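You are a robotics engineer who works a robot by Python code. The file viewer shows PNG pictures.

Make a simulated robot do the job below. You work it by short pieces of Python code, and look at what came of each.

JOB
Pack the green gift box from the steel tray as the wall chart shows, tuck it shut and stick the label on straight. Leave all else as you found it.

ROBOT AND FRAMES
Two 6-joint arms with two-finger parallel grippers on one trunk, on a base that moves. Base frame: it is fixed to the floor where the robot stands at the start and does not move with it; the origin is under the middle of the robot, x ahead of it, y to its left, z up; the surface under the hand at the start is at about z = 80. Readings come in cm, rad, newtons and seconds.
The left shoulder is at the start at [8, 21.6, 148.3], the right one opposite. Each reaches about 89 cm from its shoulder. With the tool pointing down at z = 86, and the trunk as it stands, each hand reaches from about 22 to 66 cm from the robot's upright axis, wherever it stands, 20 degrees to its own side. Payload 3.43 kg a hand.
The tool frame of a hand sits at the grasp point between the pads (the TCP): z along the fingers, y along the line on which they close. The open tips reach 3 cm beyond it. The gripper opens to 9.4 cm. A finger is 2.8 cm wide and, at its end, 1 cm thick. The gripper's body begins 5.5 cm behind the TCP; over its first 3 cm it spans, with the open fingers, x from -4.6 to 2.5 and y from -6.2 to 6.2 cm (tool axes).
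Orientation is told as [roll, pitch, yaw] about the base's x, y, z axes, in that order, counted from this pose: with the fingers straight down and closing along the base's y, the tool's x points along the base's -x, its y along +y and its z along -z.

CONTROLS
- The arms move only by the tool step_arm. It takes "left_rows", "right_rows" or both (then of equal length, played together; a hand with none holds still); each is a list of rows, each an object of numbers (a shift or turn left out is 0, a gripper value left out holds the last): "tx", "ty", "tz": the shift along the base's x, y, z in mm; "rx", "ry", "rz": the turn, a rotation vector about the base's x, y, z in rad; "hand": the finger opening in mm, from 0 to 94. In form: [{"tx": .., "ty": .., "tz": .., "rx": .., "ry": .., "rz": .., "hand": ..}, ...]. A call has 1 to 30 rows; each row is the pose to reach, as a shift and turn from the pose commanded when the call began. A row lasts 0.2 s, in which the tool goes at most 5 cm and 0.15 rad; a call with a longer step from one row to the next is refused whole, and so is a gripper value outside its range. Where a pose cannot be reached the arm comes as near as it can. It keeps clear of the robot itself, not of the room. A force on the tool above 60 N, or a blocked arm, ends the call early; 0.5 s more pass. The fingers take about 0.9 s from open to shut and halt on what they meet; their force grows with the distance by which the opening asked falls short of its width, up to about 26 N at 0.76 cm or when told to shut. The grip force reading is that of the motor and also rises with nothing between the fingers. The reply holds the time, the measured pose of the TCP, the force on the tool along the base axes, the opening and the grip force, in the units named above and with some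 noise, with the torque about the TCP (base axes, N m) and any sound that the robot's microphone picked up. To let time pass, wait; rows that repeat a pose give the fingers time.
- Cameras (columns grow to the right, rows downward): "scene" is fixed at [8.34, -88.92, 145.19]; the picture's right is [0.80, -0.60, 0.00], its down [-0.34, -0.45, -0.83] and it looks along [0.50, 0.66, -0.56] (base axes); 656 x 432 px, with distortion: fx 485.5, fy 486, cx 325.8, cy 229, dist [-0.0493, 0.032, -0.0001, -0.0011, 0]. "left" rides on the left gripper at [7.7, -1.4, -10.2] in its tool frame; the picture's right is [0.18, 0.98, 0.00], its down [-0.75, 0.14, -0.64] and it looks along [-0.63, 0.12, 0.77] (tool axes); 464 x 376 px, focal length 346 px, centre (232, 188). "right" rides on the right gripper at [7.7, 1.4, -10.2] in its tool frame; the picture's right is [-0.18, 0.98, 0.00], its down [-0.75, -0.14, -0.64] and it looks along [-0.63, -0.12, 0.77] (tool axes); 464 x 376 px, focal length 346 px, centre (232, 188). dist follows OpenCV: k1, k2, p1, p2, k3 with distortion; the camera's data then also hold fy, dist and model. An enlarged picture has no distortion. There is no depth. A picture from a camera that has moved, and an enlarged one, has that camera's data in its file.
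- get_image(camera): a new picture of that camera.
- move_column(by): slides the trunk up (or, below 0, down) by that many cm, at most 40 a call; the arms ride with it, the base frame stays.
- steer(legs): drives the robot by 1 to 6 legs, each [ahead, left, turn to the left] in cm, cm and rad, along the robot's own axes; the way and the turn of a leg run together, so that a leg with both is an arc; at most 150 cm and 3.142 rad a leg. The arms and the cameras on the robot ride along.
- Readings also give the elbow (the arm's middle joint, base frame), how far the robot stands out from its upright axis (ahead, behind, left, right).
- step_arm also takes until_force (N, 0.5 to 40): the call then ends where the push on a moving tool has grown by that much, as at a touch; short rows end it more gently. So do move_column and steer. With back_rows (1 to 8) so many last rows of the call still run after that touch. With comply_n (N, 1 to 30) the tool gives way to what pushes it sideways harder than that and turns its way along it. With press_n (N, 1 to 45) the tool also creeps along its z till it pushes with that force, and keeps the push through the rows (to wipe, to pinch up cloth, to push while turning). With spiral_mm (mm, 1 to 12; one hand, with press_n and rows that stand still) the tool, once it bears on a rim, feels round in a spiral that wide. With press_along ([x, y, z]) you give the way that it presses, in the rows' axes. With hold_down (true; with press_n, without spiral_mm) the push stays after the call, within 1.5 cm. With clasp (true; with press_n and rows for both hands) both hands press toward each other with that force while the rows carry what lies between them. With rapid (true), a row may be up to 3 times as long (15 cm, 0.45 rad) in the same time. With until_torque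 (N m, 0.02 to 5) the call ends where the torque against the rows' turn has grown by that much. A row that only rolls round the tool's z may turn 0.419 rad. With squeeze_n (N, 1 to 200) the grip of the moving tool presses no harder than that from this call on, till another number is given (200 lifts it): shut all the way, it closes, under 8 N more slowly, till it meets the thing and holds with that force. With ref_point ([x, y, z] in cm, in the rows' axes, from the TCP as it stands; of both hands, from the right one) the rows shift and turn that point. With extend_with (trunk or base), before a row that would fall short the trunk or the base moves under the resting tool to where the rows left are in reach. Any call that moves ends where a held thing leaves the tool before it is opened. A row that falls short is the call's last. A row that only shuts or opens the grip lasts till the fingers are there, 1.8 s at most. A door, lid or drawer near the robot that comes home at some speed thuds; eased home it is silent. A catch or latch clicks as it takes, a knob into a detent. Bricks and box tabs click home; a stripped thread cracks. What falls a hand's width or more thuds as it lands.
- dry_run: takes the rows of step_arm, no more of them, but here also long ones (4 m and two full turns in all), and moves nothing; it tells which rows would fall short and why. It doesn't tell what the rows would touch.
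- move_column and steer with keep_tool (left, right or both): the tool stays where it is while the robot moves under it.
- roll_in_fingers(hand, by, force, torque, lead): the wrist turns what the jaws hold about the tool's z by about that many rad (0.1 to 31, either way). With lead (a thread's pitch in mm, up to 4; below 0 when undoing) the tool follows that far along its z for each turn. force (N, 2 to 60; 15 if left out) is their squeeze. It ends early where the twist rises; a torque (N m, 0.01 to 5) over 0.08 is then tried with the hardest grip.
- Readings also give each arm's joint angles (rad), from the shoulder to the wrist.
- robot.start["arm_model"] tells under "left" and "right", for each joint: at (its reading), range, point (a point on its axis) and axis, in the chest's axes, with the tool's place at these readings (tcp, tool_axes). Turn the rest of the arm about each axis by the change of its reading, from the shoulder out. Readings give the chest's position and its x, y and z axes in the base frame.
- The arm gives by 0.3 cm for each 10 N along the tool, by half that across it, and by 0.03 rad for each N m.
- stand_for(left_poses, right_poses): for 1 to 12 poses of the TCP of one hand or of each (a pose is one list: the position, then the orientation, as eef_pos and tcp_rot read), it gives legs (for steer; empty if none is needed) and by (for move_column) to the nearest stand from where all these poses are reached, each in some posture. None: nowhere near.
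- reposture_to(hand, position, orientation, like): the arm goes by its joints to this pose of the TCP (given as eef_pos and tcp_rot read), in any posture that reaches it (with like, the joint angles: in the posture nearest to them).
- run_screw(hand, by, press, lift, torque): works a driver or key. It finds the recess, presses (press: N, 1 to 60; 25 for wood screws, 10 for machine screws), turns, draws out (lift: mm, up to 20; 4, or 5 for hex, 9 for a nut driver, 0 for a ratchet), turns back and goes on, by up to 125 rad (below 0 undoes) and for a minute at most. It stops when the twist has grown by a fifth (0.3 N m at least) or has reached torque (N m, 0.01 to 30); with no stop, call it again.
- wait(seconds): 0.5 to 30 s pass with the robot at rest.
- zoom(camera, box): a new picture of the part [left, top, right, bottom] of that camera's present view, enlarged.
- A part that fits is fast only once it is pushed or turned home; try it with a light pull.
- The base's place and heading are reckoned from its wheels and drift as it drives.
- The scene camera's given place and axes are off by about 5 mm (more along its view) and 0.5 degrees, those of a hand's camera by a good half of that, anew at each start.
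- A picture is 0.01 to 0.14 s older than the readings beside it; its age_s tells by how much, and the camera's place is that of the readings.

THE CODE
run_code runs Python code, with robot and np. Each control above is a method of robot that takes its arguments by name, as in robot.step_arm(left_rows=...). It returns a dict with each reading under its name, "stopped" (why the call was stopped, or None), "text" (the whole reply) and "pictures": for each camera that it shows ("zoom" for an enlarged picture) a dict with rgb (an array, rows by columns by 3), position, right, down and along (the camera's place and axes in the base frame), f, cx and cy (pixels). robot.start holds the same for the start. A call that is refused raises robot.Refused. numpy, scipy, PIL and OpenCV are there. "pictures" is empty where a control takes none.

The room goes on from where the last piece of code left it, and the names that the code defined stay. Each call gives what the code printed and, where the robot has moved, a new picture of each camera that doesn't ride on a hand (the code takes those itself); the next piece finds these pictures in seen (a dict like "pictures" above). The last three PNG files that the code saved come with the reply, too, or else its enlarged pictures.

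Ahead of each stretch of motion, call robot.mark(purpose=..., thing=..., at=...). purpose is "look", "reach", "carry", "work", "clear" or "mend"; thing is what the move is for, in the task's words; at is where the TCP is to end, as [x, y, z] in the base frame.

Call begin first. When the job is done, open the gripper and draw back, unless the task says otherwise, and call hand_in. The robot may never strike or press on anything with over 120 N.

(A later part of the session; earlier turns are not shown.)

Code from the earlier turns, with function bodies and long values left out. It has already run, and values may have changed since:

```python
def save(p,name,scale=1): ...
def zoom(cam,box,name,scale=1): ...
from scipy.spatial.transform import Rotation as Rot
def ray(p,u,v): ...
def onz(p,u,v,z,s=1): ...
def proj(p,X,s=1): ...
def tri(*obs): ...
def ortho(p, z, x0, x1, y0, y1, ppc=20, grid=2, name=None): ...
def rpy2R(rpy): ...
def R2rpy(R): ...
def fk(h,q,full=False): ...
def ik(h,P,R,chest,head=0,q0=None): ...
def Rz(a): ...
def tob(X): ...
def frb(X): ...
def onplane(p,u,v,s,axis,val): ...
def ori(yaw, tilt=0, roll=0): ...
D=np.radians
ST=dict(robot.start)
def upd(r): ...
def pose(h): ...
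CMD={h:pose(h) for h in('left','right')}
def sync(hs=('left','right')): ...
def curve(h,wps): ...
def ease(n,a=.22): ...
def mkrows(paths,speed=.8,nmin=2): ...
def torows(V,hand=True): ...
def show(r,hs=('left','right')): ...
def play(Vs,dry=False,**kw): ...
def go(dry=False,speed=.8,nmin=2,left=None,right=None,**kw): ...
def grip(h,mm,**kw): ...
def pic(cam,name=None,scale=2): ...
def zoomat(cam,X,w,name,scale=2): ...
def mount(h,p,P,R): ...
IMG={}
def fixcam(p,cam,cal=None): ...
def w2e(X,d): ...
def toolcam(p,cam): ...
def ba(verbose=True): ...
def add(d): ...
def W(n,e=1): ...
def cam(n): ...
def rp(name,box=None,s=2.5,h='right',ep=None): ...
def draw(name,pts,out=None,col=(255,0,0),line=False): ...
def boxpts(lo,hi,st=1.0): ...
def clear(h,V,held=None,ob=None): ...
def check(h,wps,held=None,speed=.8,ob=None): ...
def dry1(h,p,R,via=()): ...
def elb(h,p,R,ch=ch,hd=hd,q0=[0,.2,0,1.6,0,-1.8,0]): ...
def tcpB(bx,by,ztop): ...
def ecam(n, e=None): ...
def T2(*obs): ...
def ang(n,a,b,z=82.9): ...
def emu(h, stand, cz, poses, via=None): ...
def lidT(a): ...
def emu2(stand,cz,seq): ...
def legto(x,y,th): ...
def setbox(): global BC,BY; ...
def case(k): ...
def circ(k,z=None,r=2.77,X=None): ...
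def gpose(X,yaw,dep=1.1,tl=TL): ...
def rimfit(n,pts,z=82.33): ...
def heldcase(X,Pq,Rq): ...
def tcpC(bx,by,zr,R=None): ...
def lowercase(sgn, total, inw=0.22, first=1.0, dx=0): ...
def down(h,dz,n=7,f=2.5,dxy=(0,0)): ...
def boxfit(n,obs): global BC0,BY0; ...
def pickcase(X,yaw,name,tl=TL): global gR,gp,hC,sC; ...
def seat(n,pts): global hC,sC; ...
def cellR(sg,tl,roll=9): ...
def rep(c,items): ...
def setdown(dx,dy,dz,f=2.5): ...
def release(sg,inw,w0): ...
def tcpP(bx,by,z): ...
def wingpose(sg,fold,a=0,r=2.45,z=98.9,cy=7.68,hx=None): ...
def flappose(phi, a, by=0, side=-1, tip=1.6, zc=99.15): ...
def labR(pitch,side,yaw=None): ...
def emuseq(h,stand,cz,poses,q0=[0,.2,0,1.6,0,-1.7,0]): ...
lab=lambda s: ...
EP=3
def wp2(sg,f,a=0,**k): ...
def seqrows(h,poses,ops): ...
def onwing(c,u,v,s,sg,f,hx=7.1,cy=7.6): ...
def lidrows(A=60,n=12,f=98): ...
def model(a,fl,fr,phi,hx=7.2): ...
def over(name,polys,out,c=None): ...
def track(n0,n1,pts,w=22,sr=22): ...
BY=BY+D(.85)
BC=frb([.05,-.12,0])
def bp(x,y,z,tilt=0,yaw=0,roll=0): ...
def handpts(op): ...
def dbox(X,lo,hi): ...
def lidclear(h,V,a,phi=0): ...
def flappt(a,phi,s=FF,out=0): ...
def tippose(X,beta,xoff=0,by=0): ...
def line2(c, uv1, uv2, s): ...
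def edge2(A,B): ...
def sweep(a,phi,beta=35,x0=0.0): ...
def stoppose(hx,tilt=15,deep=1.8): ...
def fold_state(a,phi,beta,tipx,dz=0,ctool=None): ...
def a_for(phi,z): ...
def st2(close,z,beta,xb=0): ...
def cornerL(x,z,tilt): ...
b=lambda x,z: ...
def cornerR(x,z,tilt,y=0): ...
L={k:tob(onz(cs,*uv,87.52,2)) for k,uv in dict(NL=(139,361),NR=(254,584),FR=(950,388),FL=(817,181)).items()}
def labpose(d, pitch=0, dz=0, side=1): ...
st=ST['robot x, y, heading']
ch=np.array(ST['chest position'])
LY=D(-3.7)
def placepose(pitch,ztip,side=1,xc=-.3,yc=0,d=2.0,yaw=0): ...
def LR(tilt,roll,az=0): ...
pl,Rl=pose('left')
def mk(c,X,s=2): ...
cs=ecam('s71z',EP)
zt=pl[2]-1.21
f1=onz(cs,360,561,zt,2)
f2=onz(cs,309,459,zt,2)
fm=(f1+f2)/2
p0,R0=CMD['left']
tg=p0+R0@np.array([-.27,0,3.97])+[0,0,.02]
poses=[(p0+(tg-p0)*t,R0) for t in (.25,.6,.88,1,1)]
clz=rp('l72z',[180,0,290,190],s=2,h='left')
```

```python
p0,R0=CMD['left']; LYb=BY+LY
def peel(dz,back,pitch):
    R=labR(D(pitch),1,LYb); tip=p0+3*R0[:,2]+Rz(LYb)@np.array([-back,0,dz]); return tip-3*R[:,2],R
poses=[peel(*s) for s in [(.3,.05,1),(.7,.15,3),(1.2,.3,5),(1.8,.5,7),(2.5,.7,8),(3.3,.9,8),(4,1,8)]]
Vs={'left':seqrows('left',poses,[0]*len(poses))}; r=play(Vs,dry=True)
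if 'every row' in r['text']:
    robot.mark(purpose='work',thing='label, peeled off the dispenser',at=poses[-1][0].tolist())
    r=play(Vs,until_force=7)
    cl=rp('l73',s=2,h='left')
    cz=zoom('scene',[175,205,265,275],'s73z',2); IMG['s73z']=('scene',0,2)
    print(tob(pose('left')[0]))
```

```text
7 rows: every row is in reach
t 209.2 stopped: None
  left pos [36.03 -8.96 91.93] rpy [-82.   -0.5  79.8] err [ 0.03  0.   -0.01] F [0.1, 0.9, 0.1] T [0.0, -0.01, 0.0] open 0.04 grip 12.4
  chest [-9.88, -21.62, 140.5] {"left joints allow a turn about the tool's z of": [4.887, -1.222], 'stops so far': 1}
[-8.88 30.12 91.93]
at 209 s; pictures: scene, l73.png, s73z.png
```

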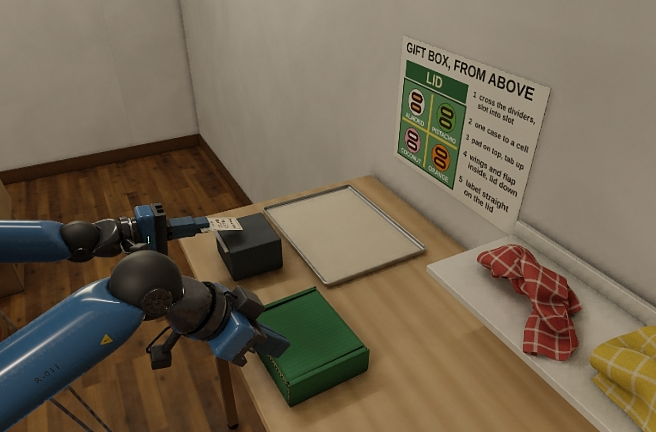

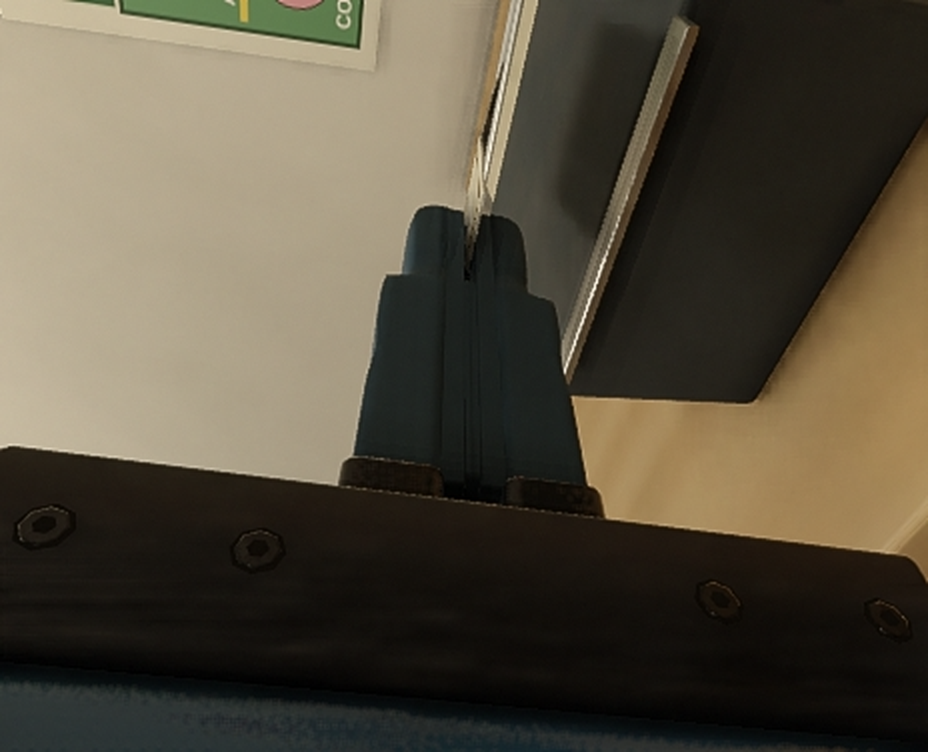

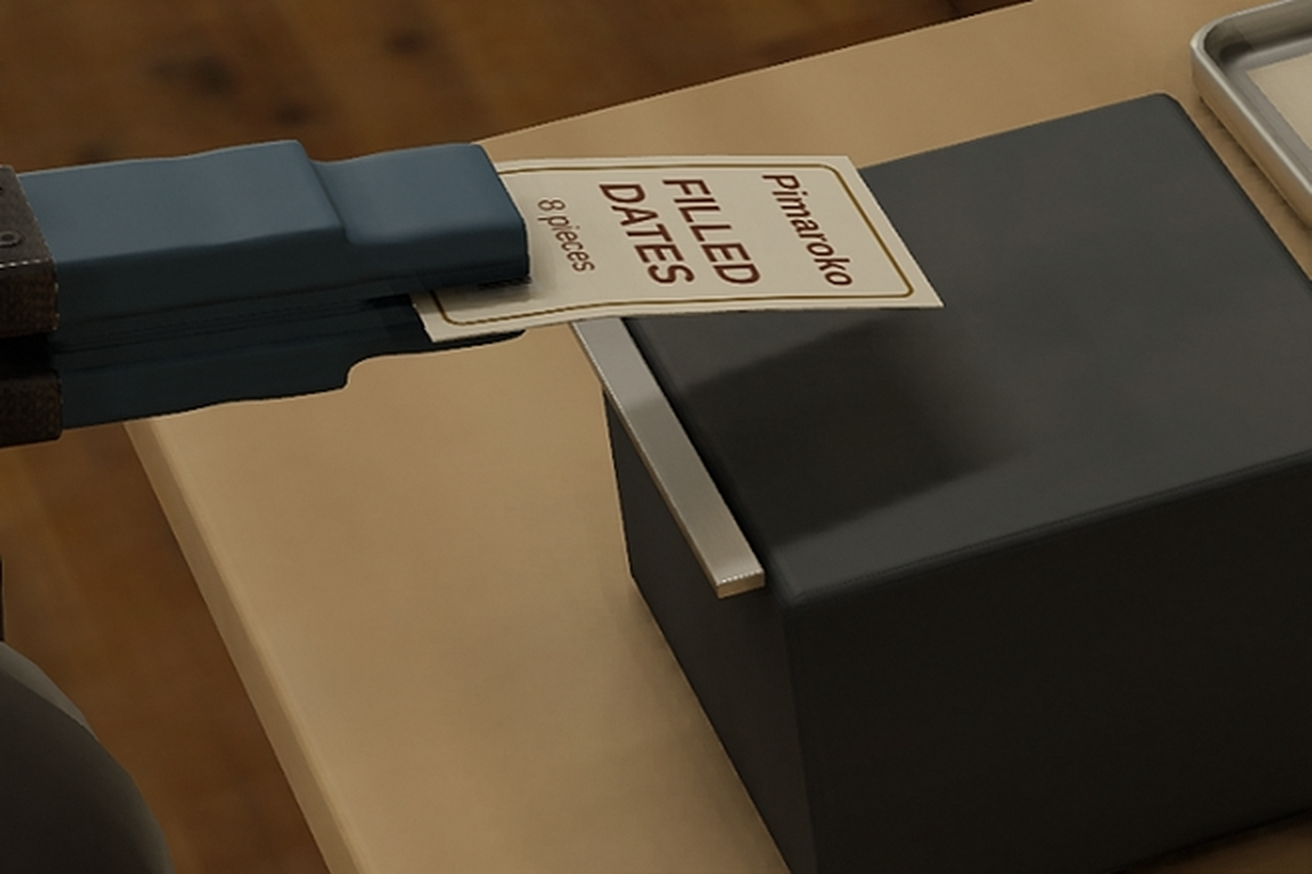

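```python
print(ST['left_joint angles'])
c=cam('r71')
print('right cam: back corners',tob(onz(c,889,141,85.2,2)),'right wall outer',tob(onz(c,397,2,85.2,2)),tob(onz(c,464,198,85.2,2)),'hinge line',tob(onz(c,510,202,85.05,2)),tob(onz(c,868,141,85.05,2)))
cs=ecam('s71',EP)
for uv,z in (((1071,610),85.2),((877,384),85.2),((779,746),85.2),((786,823),80.1),((1066,686),80.1)): print(tob(onz(cs,*uv,z,2)))
XC,YC=-.3,0.03
def placepose(pitch,ztip,back=0,yaw=-.2):
    R=labR(D(pitch),1,BY+D(yaw)); tip=frb([XC-4.2+2.0-back,YC,ztip]); return tip-3*R[:,2],R
hov=placepose(14,87.9,-.1)
wL=[(frb([-8.0,22,91.3]),labR(D(5),1,BY+D(-3)),0),(frb([-6,8,90.3]),labR(D(9),1,BY+D(-1)),0),(*hov,0)]
wR=[(*cornerR(-3,92.3,22,-6),0),(*cornerR(1.2,90.3,0,0),0)]
VL=mkrows({'left':wL},.5)['left']; VR=mkrows({'right':wR},.8)['right']; print(len(VL),len(VR))
if len(VR)<len(VL): VR=np.vstack([VR,np.repeat(VR[-1:],len(VL)-len(VR),0)])
q=np.array(ST['left_joint angles'])
for v,u in zip(VL,VR):
    p=CMD['left'][0]+v[:3]; R=Rot.from_rotvec(v[3:6]).as_matrix()@CMD['left'][1]; q,e,m=ik('left',p,R,ch,st[2],q)
    X=(handpts(v[6])@R.T+p-BC)@Rz(BY)
    p2=CMD['right'][0]+u[:3]; R2=Rot.from_rotvec(u[3:6]).as_matrix()@CMD['right'][1]; X2=(handpts(0)@R2.T+p2-BC)@Rz(BY)
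    print(tob(p),q.round(2),'far end',tob(p+R@[0,.5,9.4]),'disp %.1f box %.1f hands %.1f'%(dbox(X,[-4.6,22,80],[8,36,87.6]).min(),dbox(X,[-7.6,-8.9,80],[7,8.9,85.2]).min(),np.linalg.norm(X[:,None]-X2[None],axis=2).min()))
r=play({'left':VL,'right':VR},dry=True)
```

```text
[0.201, -0.604, 0.0, 1.841, -0.209, 0.199, 1.761]
right cam: back corners [ 7.53  8.91 85.2 ] right wall outer [-6.47 -9.01 85.2 ] [ 5.74 -9.16 85.2 ] hinge line [ 7.31 -7.27 85.05] [ 7.5   8.09 85.05]
[ 6.88 -8.92 85.2 ]
[ 7.05  8.83 85.2 ]
[-7.69 -8.8  85.2 ]
[-7.62 -8.85 80.1 ]
[ 6.91 -8.94 80.1 ]
14 7
[-8.82 29.24 91.87] [ 0.13 -0.59  0.    1.83  0.08  0.2   1.49] far end [ 0.42 28.65 90.15] disp 3.2 box 16.3 hands 23.0
[-8.66 27.7  91.74] [ 0.   -0.58  0.    1.81  0.6   0.27  1.01] far end [ 0.61 27.13 90.16] disp 3.0 box 15.0 hands 21.7
[-8.41 25.47 91.57] [-0.17 -0.55  0.    1.78  0.96  0.4   0.68] far end [ 0.88 24.93 90.14] disp 2.8 box 13.3 hands 19.9
[-8.1  22.85 91.36] [-0.34 -0.51  0.    1.75  1.17  0.55  0.51] far end [ 1.2  22.35 90.04] disp 2.6 box 11.5 hands 17.1
[-7.77 20.23 91.18] [-0.47 -0.46  0.    1.72  1.3   0.66  0.41] far end [ 1.53 19.78 89.84] disp 2.4 box 10.3 hands 14.3
[-7.4  17.61 91.02] [-0.58 -0.41  0.    1.68  1.39  0.76  0.33] far end [ 1.9  17.22 89.61] disp 3.8 box 8.4 hands 12.3
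[-7.   14.99 90.86] [-0.66 -0.35  0.    1.65  1.47  0.83  0.27] far end [ 2.28 14.66 89.34] disp 6.0 box 6.2 hands 11.2
[-6.6  12.38 90.69] [-0.72 -0.29  0.    1.61  1.53  0.9   0.22] far end [ 2.66 12.12 89.01] disp 8.5 box 4.3 hands 9.6
[-6.23  9.77 90.48] [-0.77 -0.23  0.    1.56  1.58  0.95  0.18] far end [ 3.    9.58 88.63] disp 10.6 box 3.6 hands 7.8
[-5.9   7.18 90.2 ] [-0.81 -0.16  0.    1.51  1.62  0.99  0.16] far end [ 3.29  7.03 88.17] disp 12.4 box 3.3 hands 6.2
[-5.65  4.59 89.74] [-0.85 -0.09  0.    1.44  1.66  1.03  0.14] far end [ 3.49  4.49 87.49] disp 14.5 box 2.9 hands 4.3
[-5.47  2.4  89.23] [-0.88 -0.03  0.    1.38  1.69  1.05  0.14] far end [ 3.61  2.34 86.75] disp 16.4 box 2.4 hands 3.6
[-5.37  0.89 88.85] [-0.89  0.01  0.    1.34  1.72  1.07  0.13] far end [ 3.66  0.84 86.19] disp 17.7 box 2.0 hands 3.6
[-5.31  0.04 88.63] [-0.9   0.03  0.    1.31  1.73  1.07  0.13] far end [ 3.69  0.01 85.87] disp 18.5 box 1.7 hands 3.6
14 rows: every row is in reach
at 209 s; pictures: scene
```

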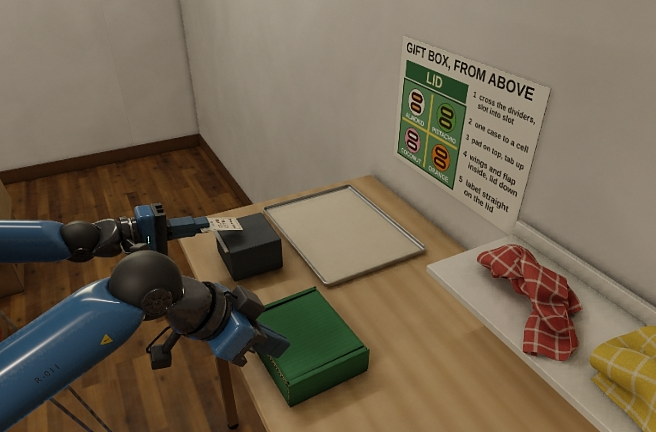

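```python
XC=-.22
hov=placepose(14,88.3,-.1); wL[-1]=(*hov,0); wL[1]=(frb([-6,8,90.5]),labR(D(9),1,BY+D(-1)),0)
VL=mkrows({'left':wL},.5)['left']; VR=mkrows({'right':wR},.6)['right']; VR=np.vstack([VR,np.repeat(VR[-1:],len(VL)-len(VR),0)])
r=play({'left':VL,'right':VR},dry=True)
if 'every row' in r['text']:
    robot.mark(purpose='carry',thing='label',at=placepose(14,86.3)[0].tolist())
    r=play({'left':VL,'right':VR})
    print(tob(pose('left')[0]),tob(pose('right')[0]))
    cz=zoom('scene',[235,270,385,410],'s74',2); IMG['s74']=('scene',0,2)
    cl=rp('l74',s=2,h='left'); cr=rp('r74',s=2,h='right')
```

```text
14 rows: every row is in reach
t 212.4 stopped: None
  left pos [ 36.07 -39.24  89.  ] rpy [-75.8  -0.3  83.3] err [ 0.02  0.02 -0.03] F [-1.0, 0.3, -0.5] T [-0.03, 0.0, 0.0] open 0.04 grip 12.1
  right pos [ 43.92 -40.3   93.26] rpy [-0.1 -0.2 -6.8] err [ 0.1  -0.07 -0.04] F [-0.3, -1.0, -0.5] T [0.02, 0.01, -0.01] open 0.0 grip 0.0
  chest [-9.85, -21.63, 140.5] {"left joints allow a turn about the tool's z of": [2.967, -2.793], "right joints allow a turn about the tool's z of": [2.793, -3.142], 'stops so far': 1}
[-5.21  0.06 89.  ] [ 2.71 -0.05 93.26]
at 212 s; pictures: scene, s74.png, l74.png, r74.png
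```

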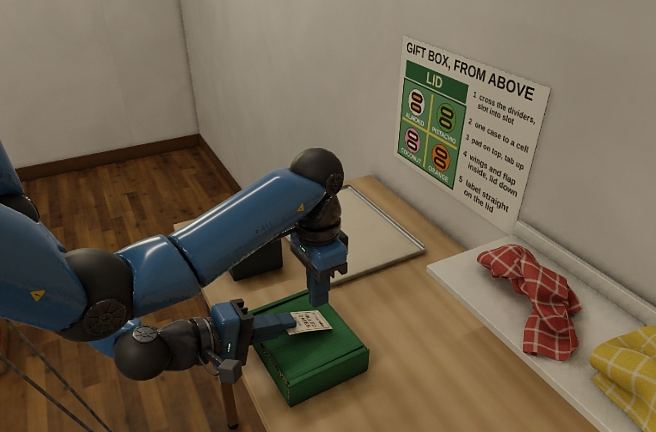

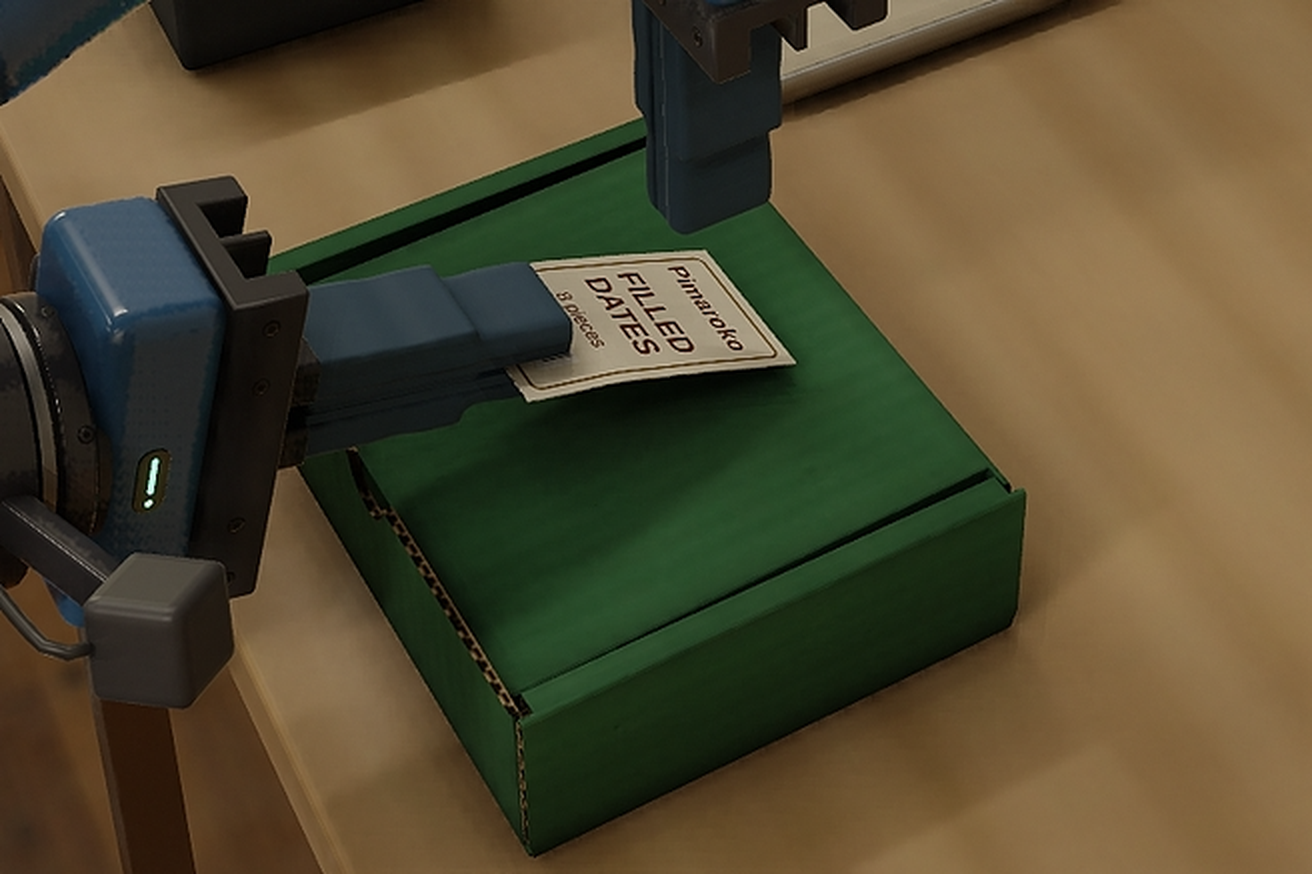

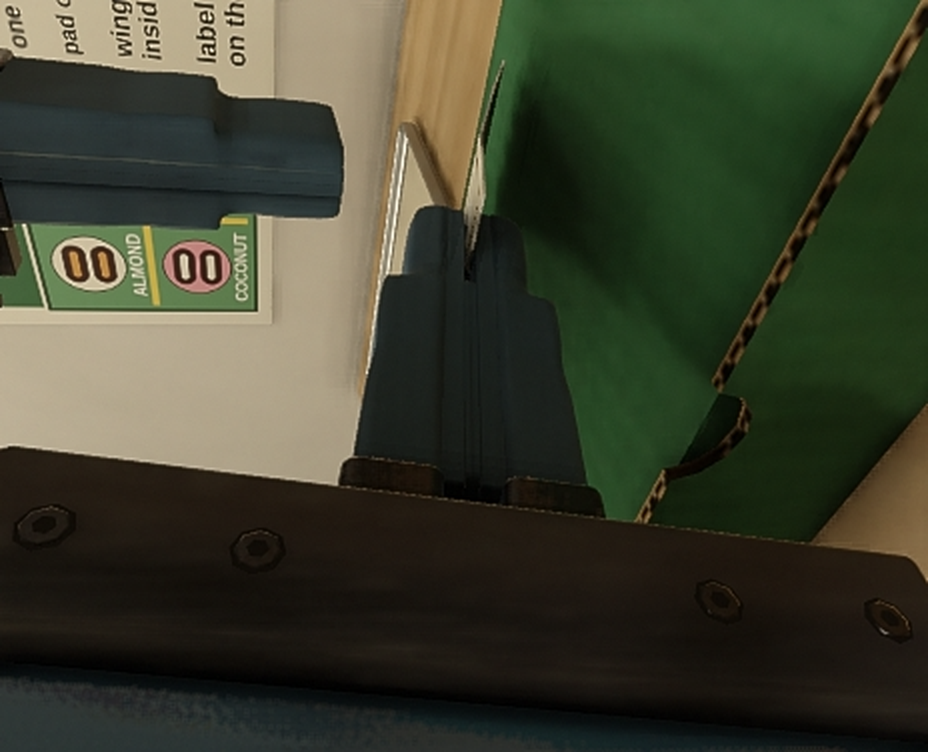

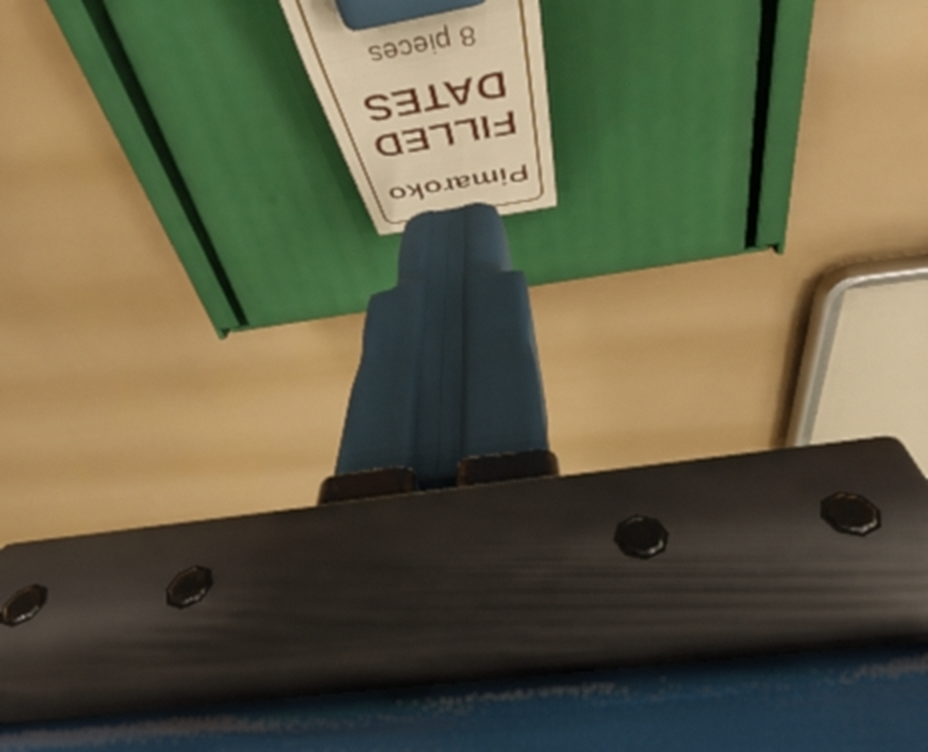

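```python
cs=ecam('s74',EP)
def tri(A,B):
    M=np.zeros((3,3)); b=np.zeros(3)
    for c,uv,s in (A,B):
        o,d=ray(c,(uv[0]+.5)/s-.5,(uv[1]+.5)/s-.5); d=d/np.linalg.norm(d); P=np.eye(3)-np.outer(d,d); M+=P; b+=P@o
    return tob(np.linalg.solve(M,b))
FRl=tri((cr,(380,234),2),(cs,(796,364),2)); FLl=tri((cr,(556,206),2),(cs,(705,250),2)); print(FRl,FLl,tri((cl,(503,62),2),(cs,(796,364),2)))
z=(FRl[2]+FLl[2])/2
a,b_=tob(onz(cr,380,234,z,2)),tob(onz(cr,556,206,z,2)); print('far edge',a,b_,'yaw',np.degrees(np.arctan2(-(b_-a)[0],(b_-a)[1])).round(2))
a,b_=tob(onz(cr,221,338,85.2,2)),tob(onz(cr,782,253,85.2,2)); print('back corners',a,b_,'yaw',np.degrees(np.arctan2(-(b_-a)[0],(b_-a)[1])).round(2))
for u0,u1 in (((48,2),(221,336)),((815,2),(783,250))):
    a,b_=tob(onz(cr,*u0,85.2,2)),tob(onz(cr,*u1,85.2,2)); print('side',a,b_,np.degrees(np.arctan2((b_-a)[1],(b_-a)[0])).round(2))
a,b_=tob(onz(cr,280,2,88.35,2)),tob(onz(cr,539,2,88.35,2)); print('label near',a,b_)
```

```text
[ 3.78 -2.72 85.93] [ 3.82  2.26 86.  ] [ 3.69 -2.69 86.13]
far edge [ 3.8  -2.72 85.97] [ 3.87  2.26 85.97] yaw -0.74
back corners [ 6.94 -9.12 85.2 ] [ 7.03  8.79 85.2 ] yaw -0.3
side [-3.25 -9.07 85.2 ] [ 6.86 -9.09 85.2 ] -0.12
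side [ 0.17  8.87 85.2 ] [ 6.93  8.8  85.2 ] -0.57
label near [-2.7  -2.72 88.35] [-1.74  2.3  88.35]
at 212 s; pictures: none, as the robot has not moved
```

```python
YC=.08
zs=[87.95,87.4,86.9,86.5,86.35]; bk=[-.1,-.1,-.05,0,.02]
PL=[placepose(14,z,b_,yaw=.1) for z,b_ in zip(zs,bk)]
PR=[bp(2.6,-.12,z) for z in (92.6,91.4,90.2,89.3,88.9)]
r=play({'left':seqrows('left',PL,[0]*5),'right':seqrows('right',PR,[0]*5)})
if not r['stopped']:
    robot.mark(purpose='work',thing='label, pressed onto the lid',at=frb([2.6,-.12,88.1]).tolist())
    r=upd(robot.step_arm(right_rows=[{'tz':0}]*7,press_n=7,hold_down=True)); show(r,['right','left']); print(r['text'][-260:])
print(tob(pose('left')[0]),tob(pose('right')[0]))
cz=zoom('scene',[235,270,385,410],'s75',2); IMG['s75']=('scene',0,2)
cl=rp('l75',s=2,h='left'); cr=rp('r75',s=2,h='right')
```

```text
t 213.9 stopped: None
  left pos [ 35.95 -39.13  87.01] rpy [-75.8  -0.3  83.3] err [ 0.02  0.08 -0.07] F [-0.2, 0.4, 0.6] T [0.01, -0.02, -0.03] open 0.04 grip 12.3
  right pos [ 43.82 -40.07  89.  ] rpy [-0.1 -0.2 -6.8] err [0.02 0.28 0.1 ] F [0.6, 0.5, 0.5] T [0.0, -0.03, -0.03] open 0.0 grip 0.0
  chest [-9.85, -21.61, 140.5] {"left joints allow a turn about the tool's z of": [3.142, -2.793], "right joints allow a turn about the tool's z of": [2.793, -3.142], 'stops so far': 1}
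t 215.6 stopped: None
  right pos [ 43.85 -40.28  88.27] rpy [-0.1 -0.4 -6.7] err [ 0.05  0.07 -0.63] F [-2.5, -0.6, 7.9] T [0.01, -0.01, -0.03] open 0.0 grip 0.2
  left pos [ 35.96 -39.12  87.02] rpy [-76.   -0.2  83.4] err [ 0.03  0.09 -0.06] F [2.2, -0.5, -0.6] T [-0.06, 0.02, 0.03] open 0.04 grip 12.0
  chest [-9.95, -21.6, 140.5] {'left_mean force': [1.59, -0.22, -0.65], 'right_mean force': [-1.69, -0.39, 4.56], 'right_still pressing with': 7, "right joints allow a turn about the tool's z of": [2.793, -3.142], 'stops so far': 1}
vel left (down, up): [-73.7, 10.3]
robot x, y, heading: [-9.88, -21.68, -0.332]
stands out: [61.6, 35.1, 34.1, 36.0]
chest position: [-9.95, -21.6, 140.5]
chest axes: [[0.9444, -0.3288, 0.0006], [0.3288, 0.9444, 0.0001], [-0.0006, 0.0001, 1.0]]
stops so far: 1
[-5.34  0.17 87.02] [ 2.64 -0.04 88.27]
at 216 s; pictures: scene, s75.png, l75.png, r75.png
```

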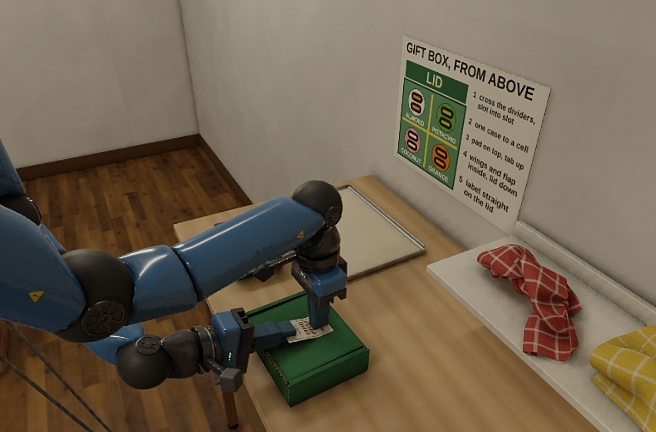

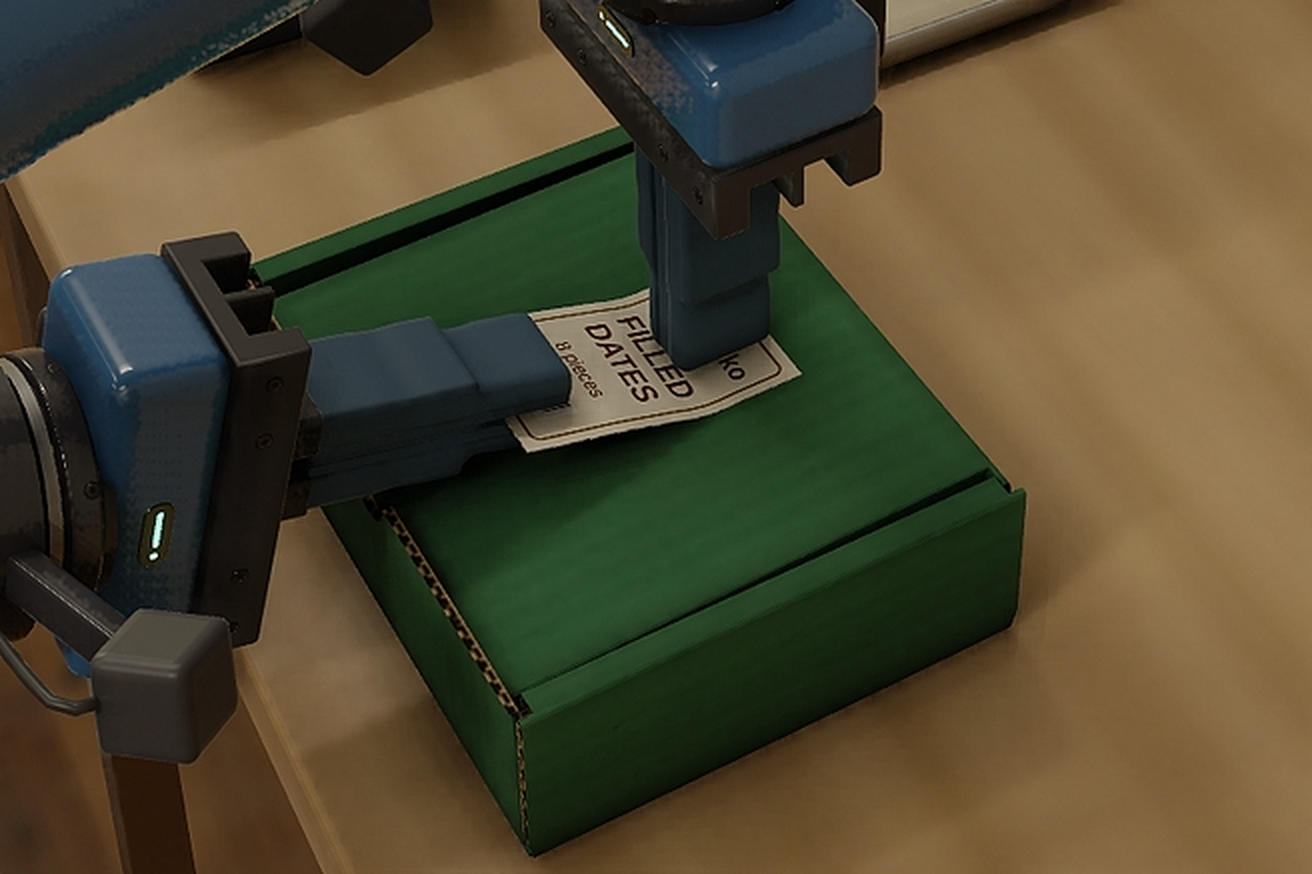

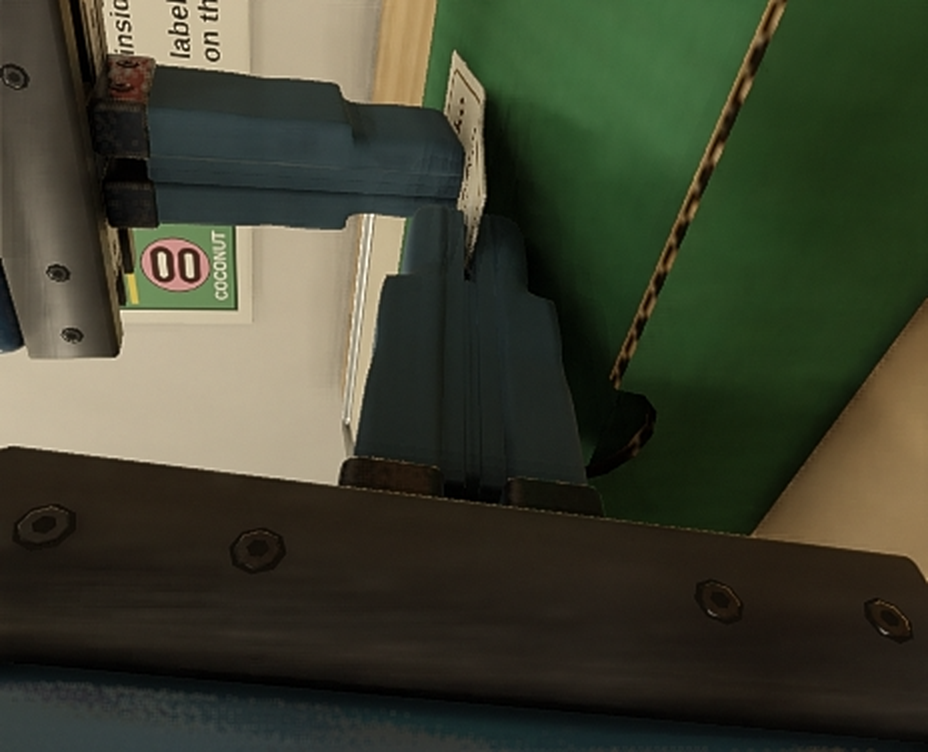

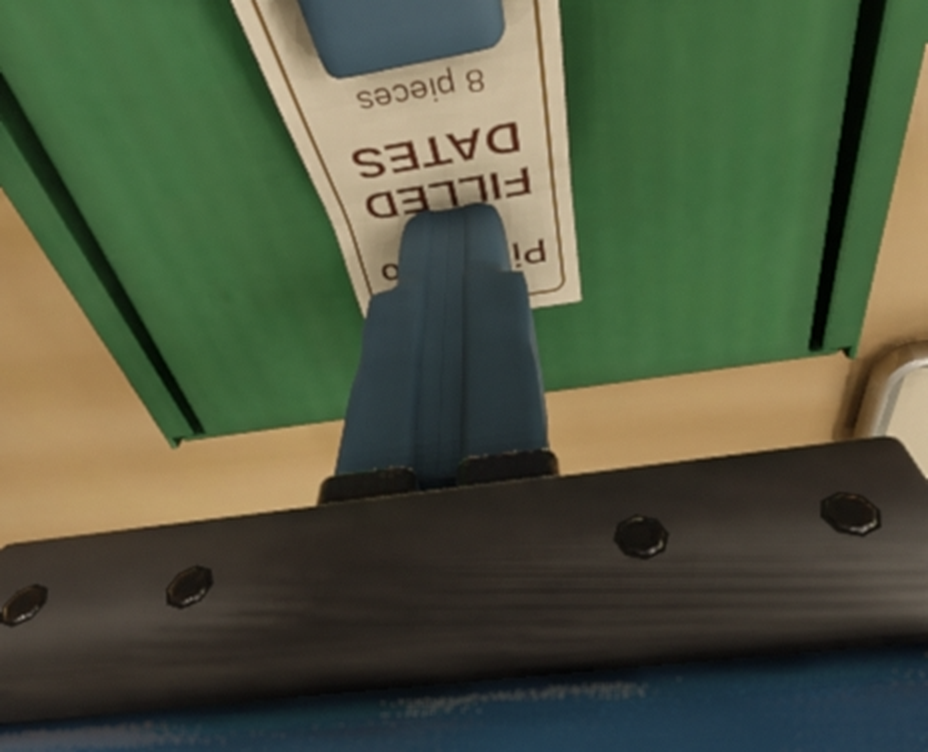

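```python
p0,R0=CMD['left']; ax=R0[:,2]; up=np.array([0,0,1.]); lf=Rz(BY)@np.array([0,1.,0])
poses=[(p0,R0),(p0-.3*ax+.12*up,R0),(p0-1.1*ax+.12*up,R0),(p0-2.2*ax+.1*up,R0),(p0-3.8*ax+.1*up,R0),(p0-6*ax+.4*up+.8*lf,R0),(p0-8*ax+.8*up+2.8*lf,R0),(p0-9*ax+1*up+5*lf,R0),(p0-9.3*ax+1*up+6*lf,R0)]
Vs={'left':seqrows('left',poses,[6,6,6,6,6,14,24,30,30])}; r=play(Vs,dry=True)
if 'every row' in r['text']:
    robot.mark(purpose='clear',thing='label',at=poses[-1][0].tolist())
    r=play(Vs); show(r,['right'])
    cz=zoom('scene',[235,270,385,410],'s76',2); IMG['s76']=('scene',0,2)
    cl=rp('l76',s=2,h='left'); cr=rp('r76',s=2,h='right')
```

```text
9 rows: left hand would fall short: row 6, 7, 8, 9 (row 6: the arm would meet the robot's body; short by 0.6 cm and 0.0 rad; no clear posture reaches the last pose from here; it does with the base -10.0 cm ahead and 0.0 to the left; it does with the tool turned by [-0.07, -0.175, -0.175] rad about the base axes; with extend_with the robot looks for a place from which the rows are in reach)
at 216 s; pictures: scene
```

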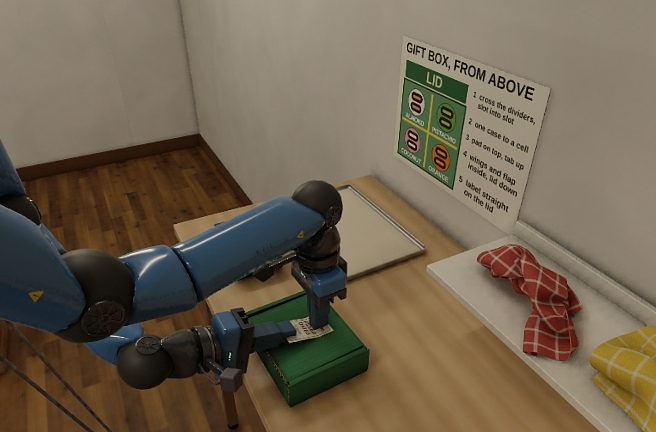

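```python
def tipL(x,y,z,pitch,yaw):
    R=labR(D(pitch),1,BY+D(yaw)); return frb([x,y,z])-3*R[:,2],R
poses=[(p0,R0),(p0-.3*ax+.12*up,R0),(p0-1.1*ax+.12*up,R0),(p0-2.2*ax+.1*up,R0),(p0-3.4*ax+.1*up,R0),tipL(-6.6,1.2,88,16,-2),tipL(-7.2,4,88.9,18,-6),tipL(-7.7,8,89.6,19,-10),tipL(-8.1,11.7,90,20,-13),tipL(-8.3,13.8,90.2,20,-15),tipL(-8.4,14.5,90.2,20,-15)]
Vs={'left':seqrows('left',poses,[6,6,6,6,6,10,18,26,32,35,35])}; r=play(Vs,dry=True)
if 'every row' in r['text']:
    robot.mark(purpose='clear',thing='label',at=poses[-1][0].tolist())
    r=play(Vs); show(r,['right'])
    cz=zoom('scene',[235,270,385,410],'s76',2); IMG['s76']=('scene',0,2)
    cl=rp('l76',s=2,h='left'); cr=rp('r76',s=2,h='right')
```

```text
11 rows: every row is in reach
t 219.0 stopped: None
  left pos [ 32.02 -23.54  91.11] rpy [-70.   -0.2  68.5] err [ 0.   -0.07 -0.12] F [0.4, -0.6, 0.3] T [0.01, -0.02, -0.01] open 3.5 grip 0.0
  chest [-9.89, -21.55, 140.6] {'right_still pressing with': 7, "left joints allow a turn about the tool's z of": [2.793, -3.142], 'stops so far': 1}
t 219.0 stopped: None
  right pos [ 43.88 -40.29  88.27] rpy [ 0.1  0.  -6.9] err [ 0.08  0.06 -0.63] F [-2.9, -0.2, 6.5] T [-0.07, 0.0, -0.01] open 0.0 grip 0.0
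  chest [-9.89, -21.55, 140.6] {'right_still pressing with': 7, "left joints allow a turn about the tool's z of": [2.793, -3.142], 'stops so far': 1}
at 219 s; pictures: scene, s76.png, l76.png, r76.png
```

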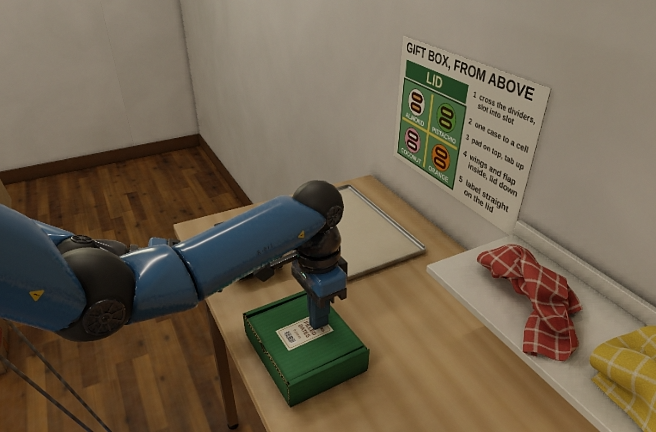

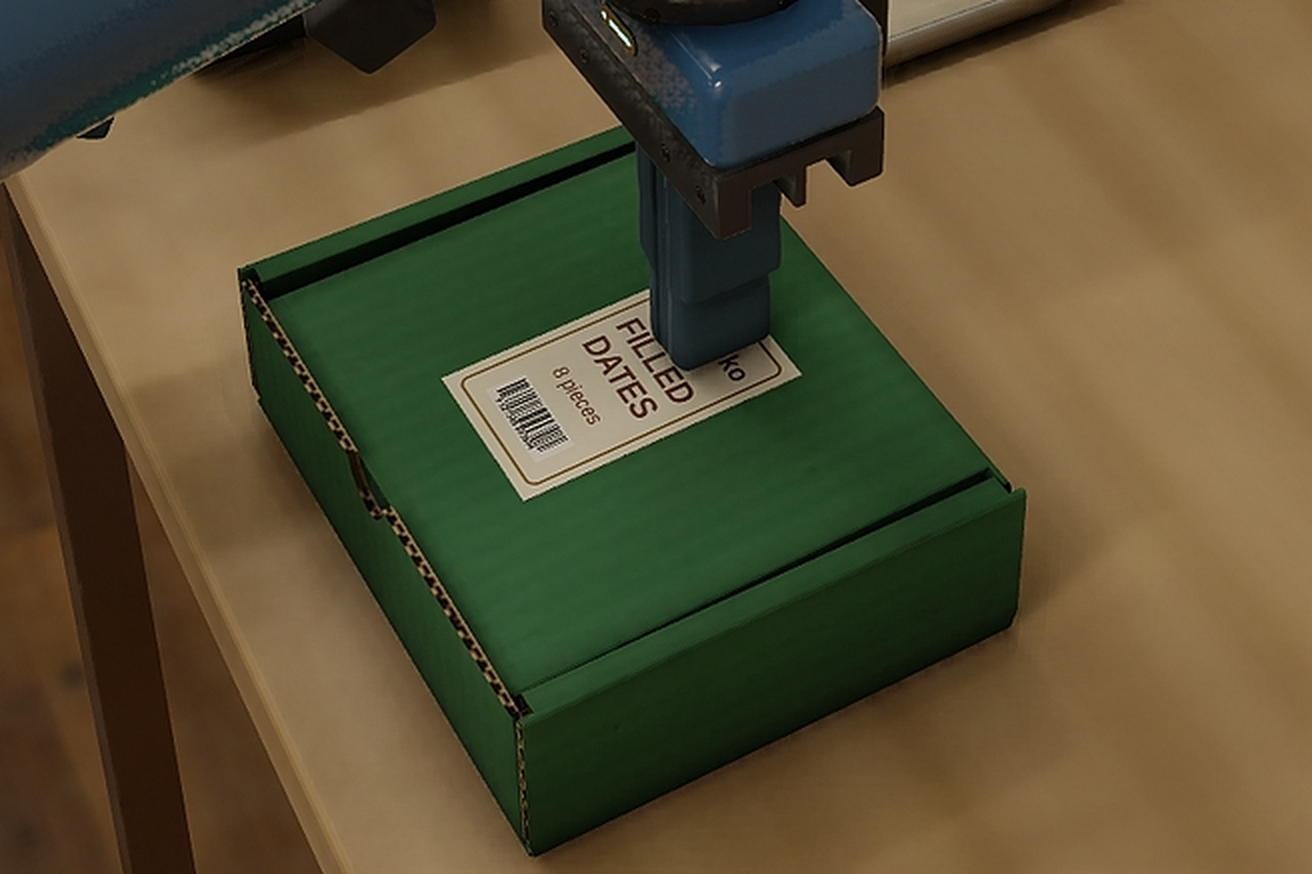

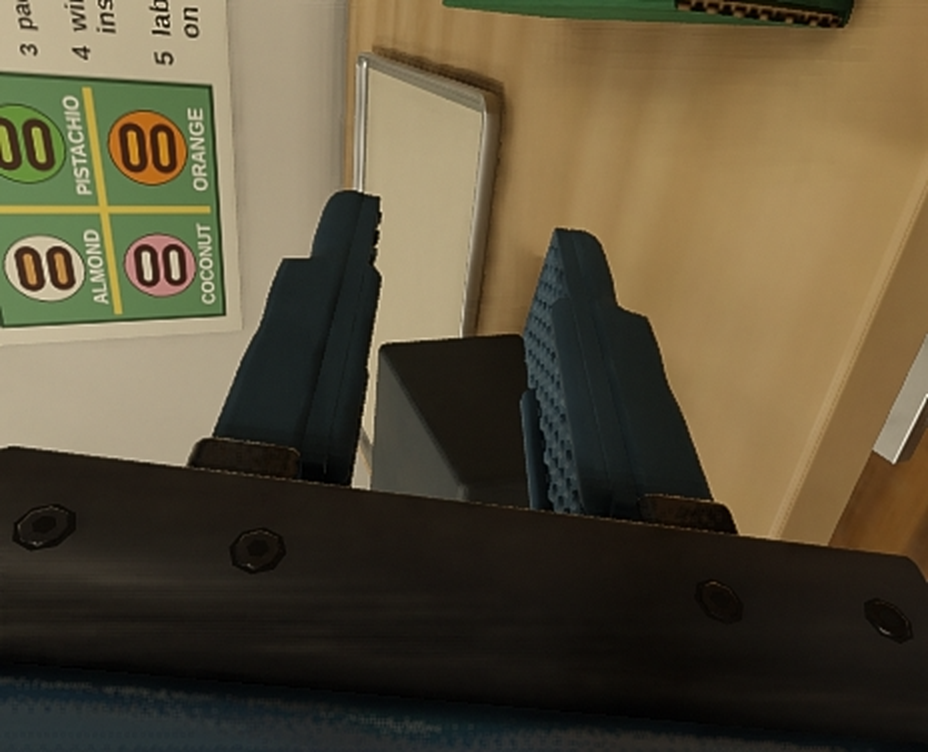

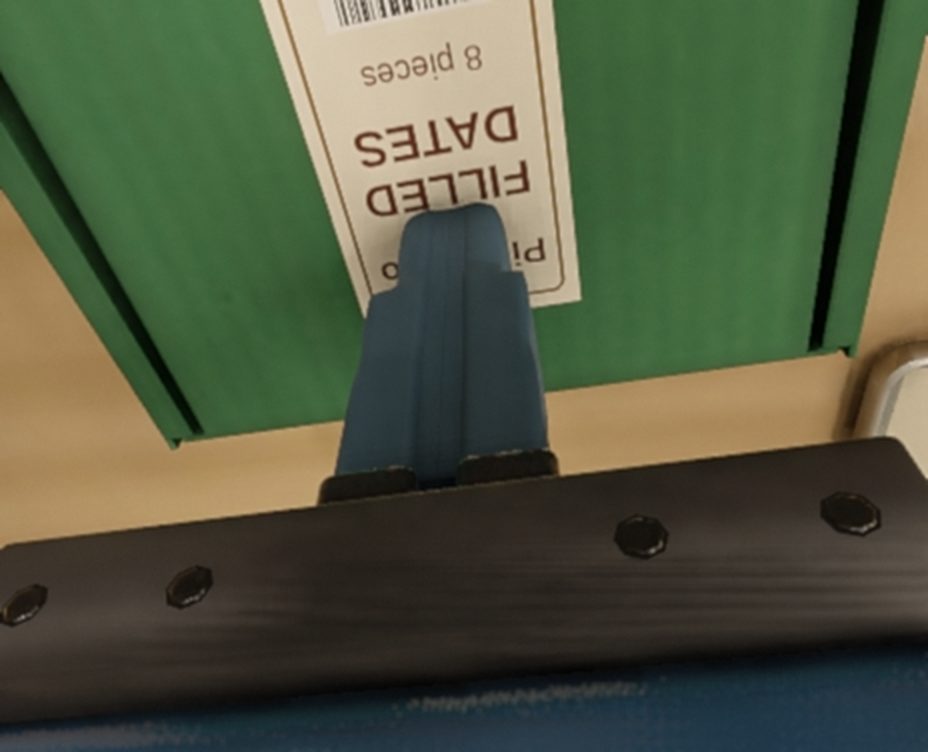

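```python
def dab(dx,dz,dt=0):
    rv=Rz(BY)@np.array([0,-D(dt),0]); W_=[(0,.7),(.3,1.15),(.75,1.1),(1,.7),(1,.25),(1,0),(1,0),(1,0)]
    V=np.array([np.r_[Rz(BY)@[dx*f,0,dz*f+h],rv*f,0] for f,h in W_])
    r=upd(robot.step_arm(right_rows=torows(V,False))); print(r['stopped'],tob(pose('right')[0]),r['right_contact_force'],r.get('right_mean force'))
    return r
robot.mark(purpose='work',thing='label, pressed onto the lid',at=frb([-.7,0,88.15]).tolist())
r=dab(-3.3,-.15,1.2)
robot.mark(purpose='work',thing='label, pressed onto the lid',at=frb([-3.4,0,88.1]).tolist())
r=dab(-2.7,-.08); sync(['right'])
cz=zoom('scene',[235,270,385,410],'s77',2); IMG['s77']=('scene',0,2)
cr=rp('r77',s=2,h='right')
```

```text
None [-0.74  0.02 88.22] [-2.6, -0.2, 6.6] [-1.41, -0.36, 5.78]
None [-3.45 -0.06 88.11] [-1.5, -0.4, 7.4] [-0.99, -0.61, 6.86]
at 222 s; pictures: scene, s77.png, r77.png
```

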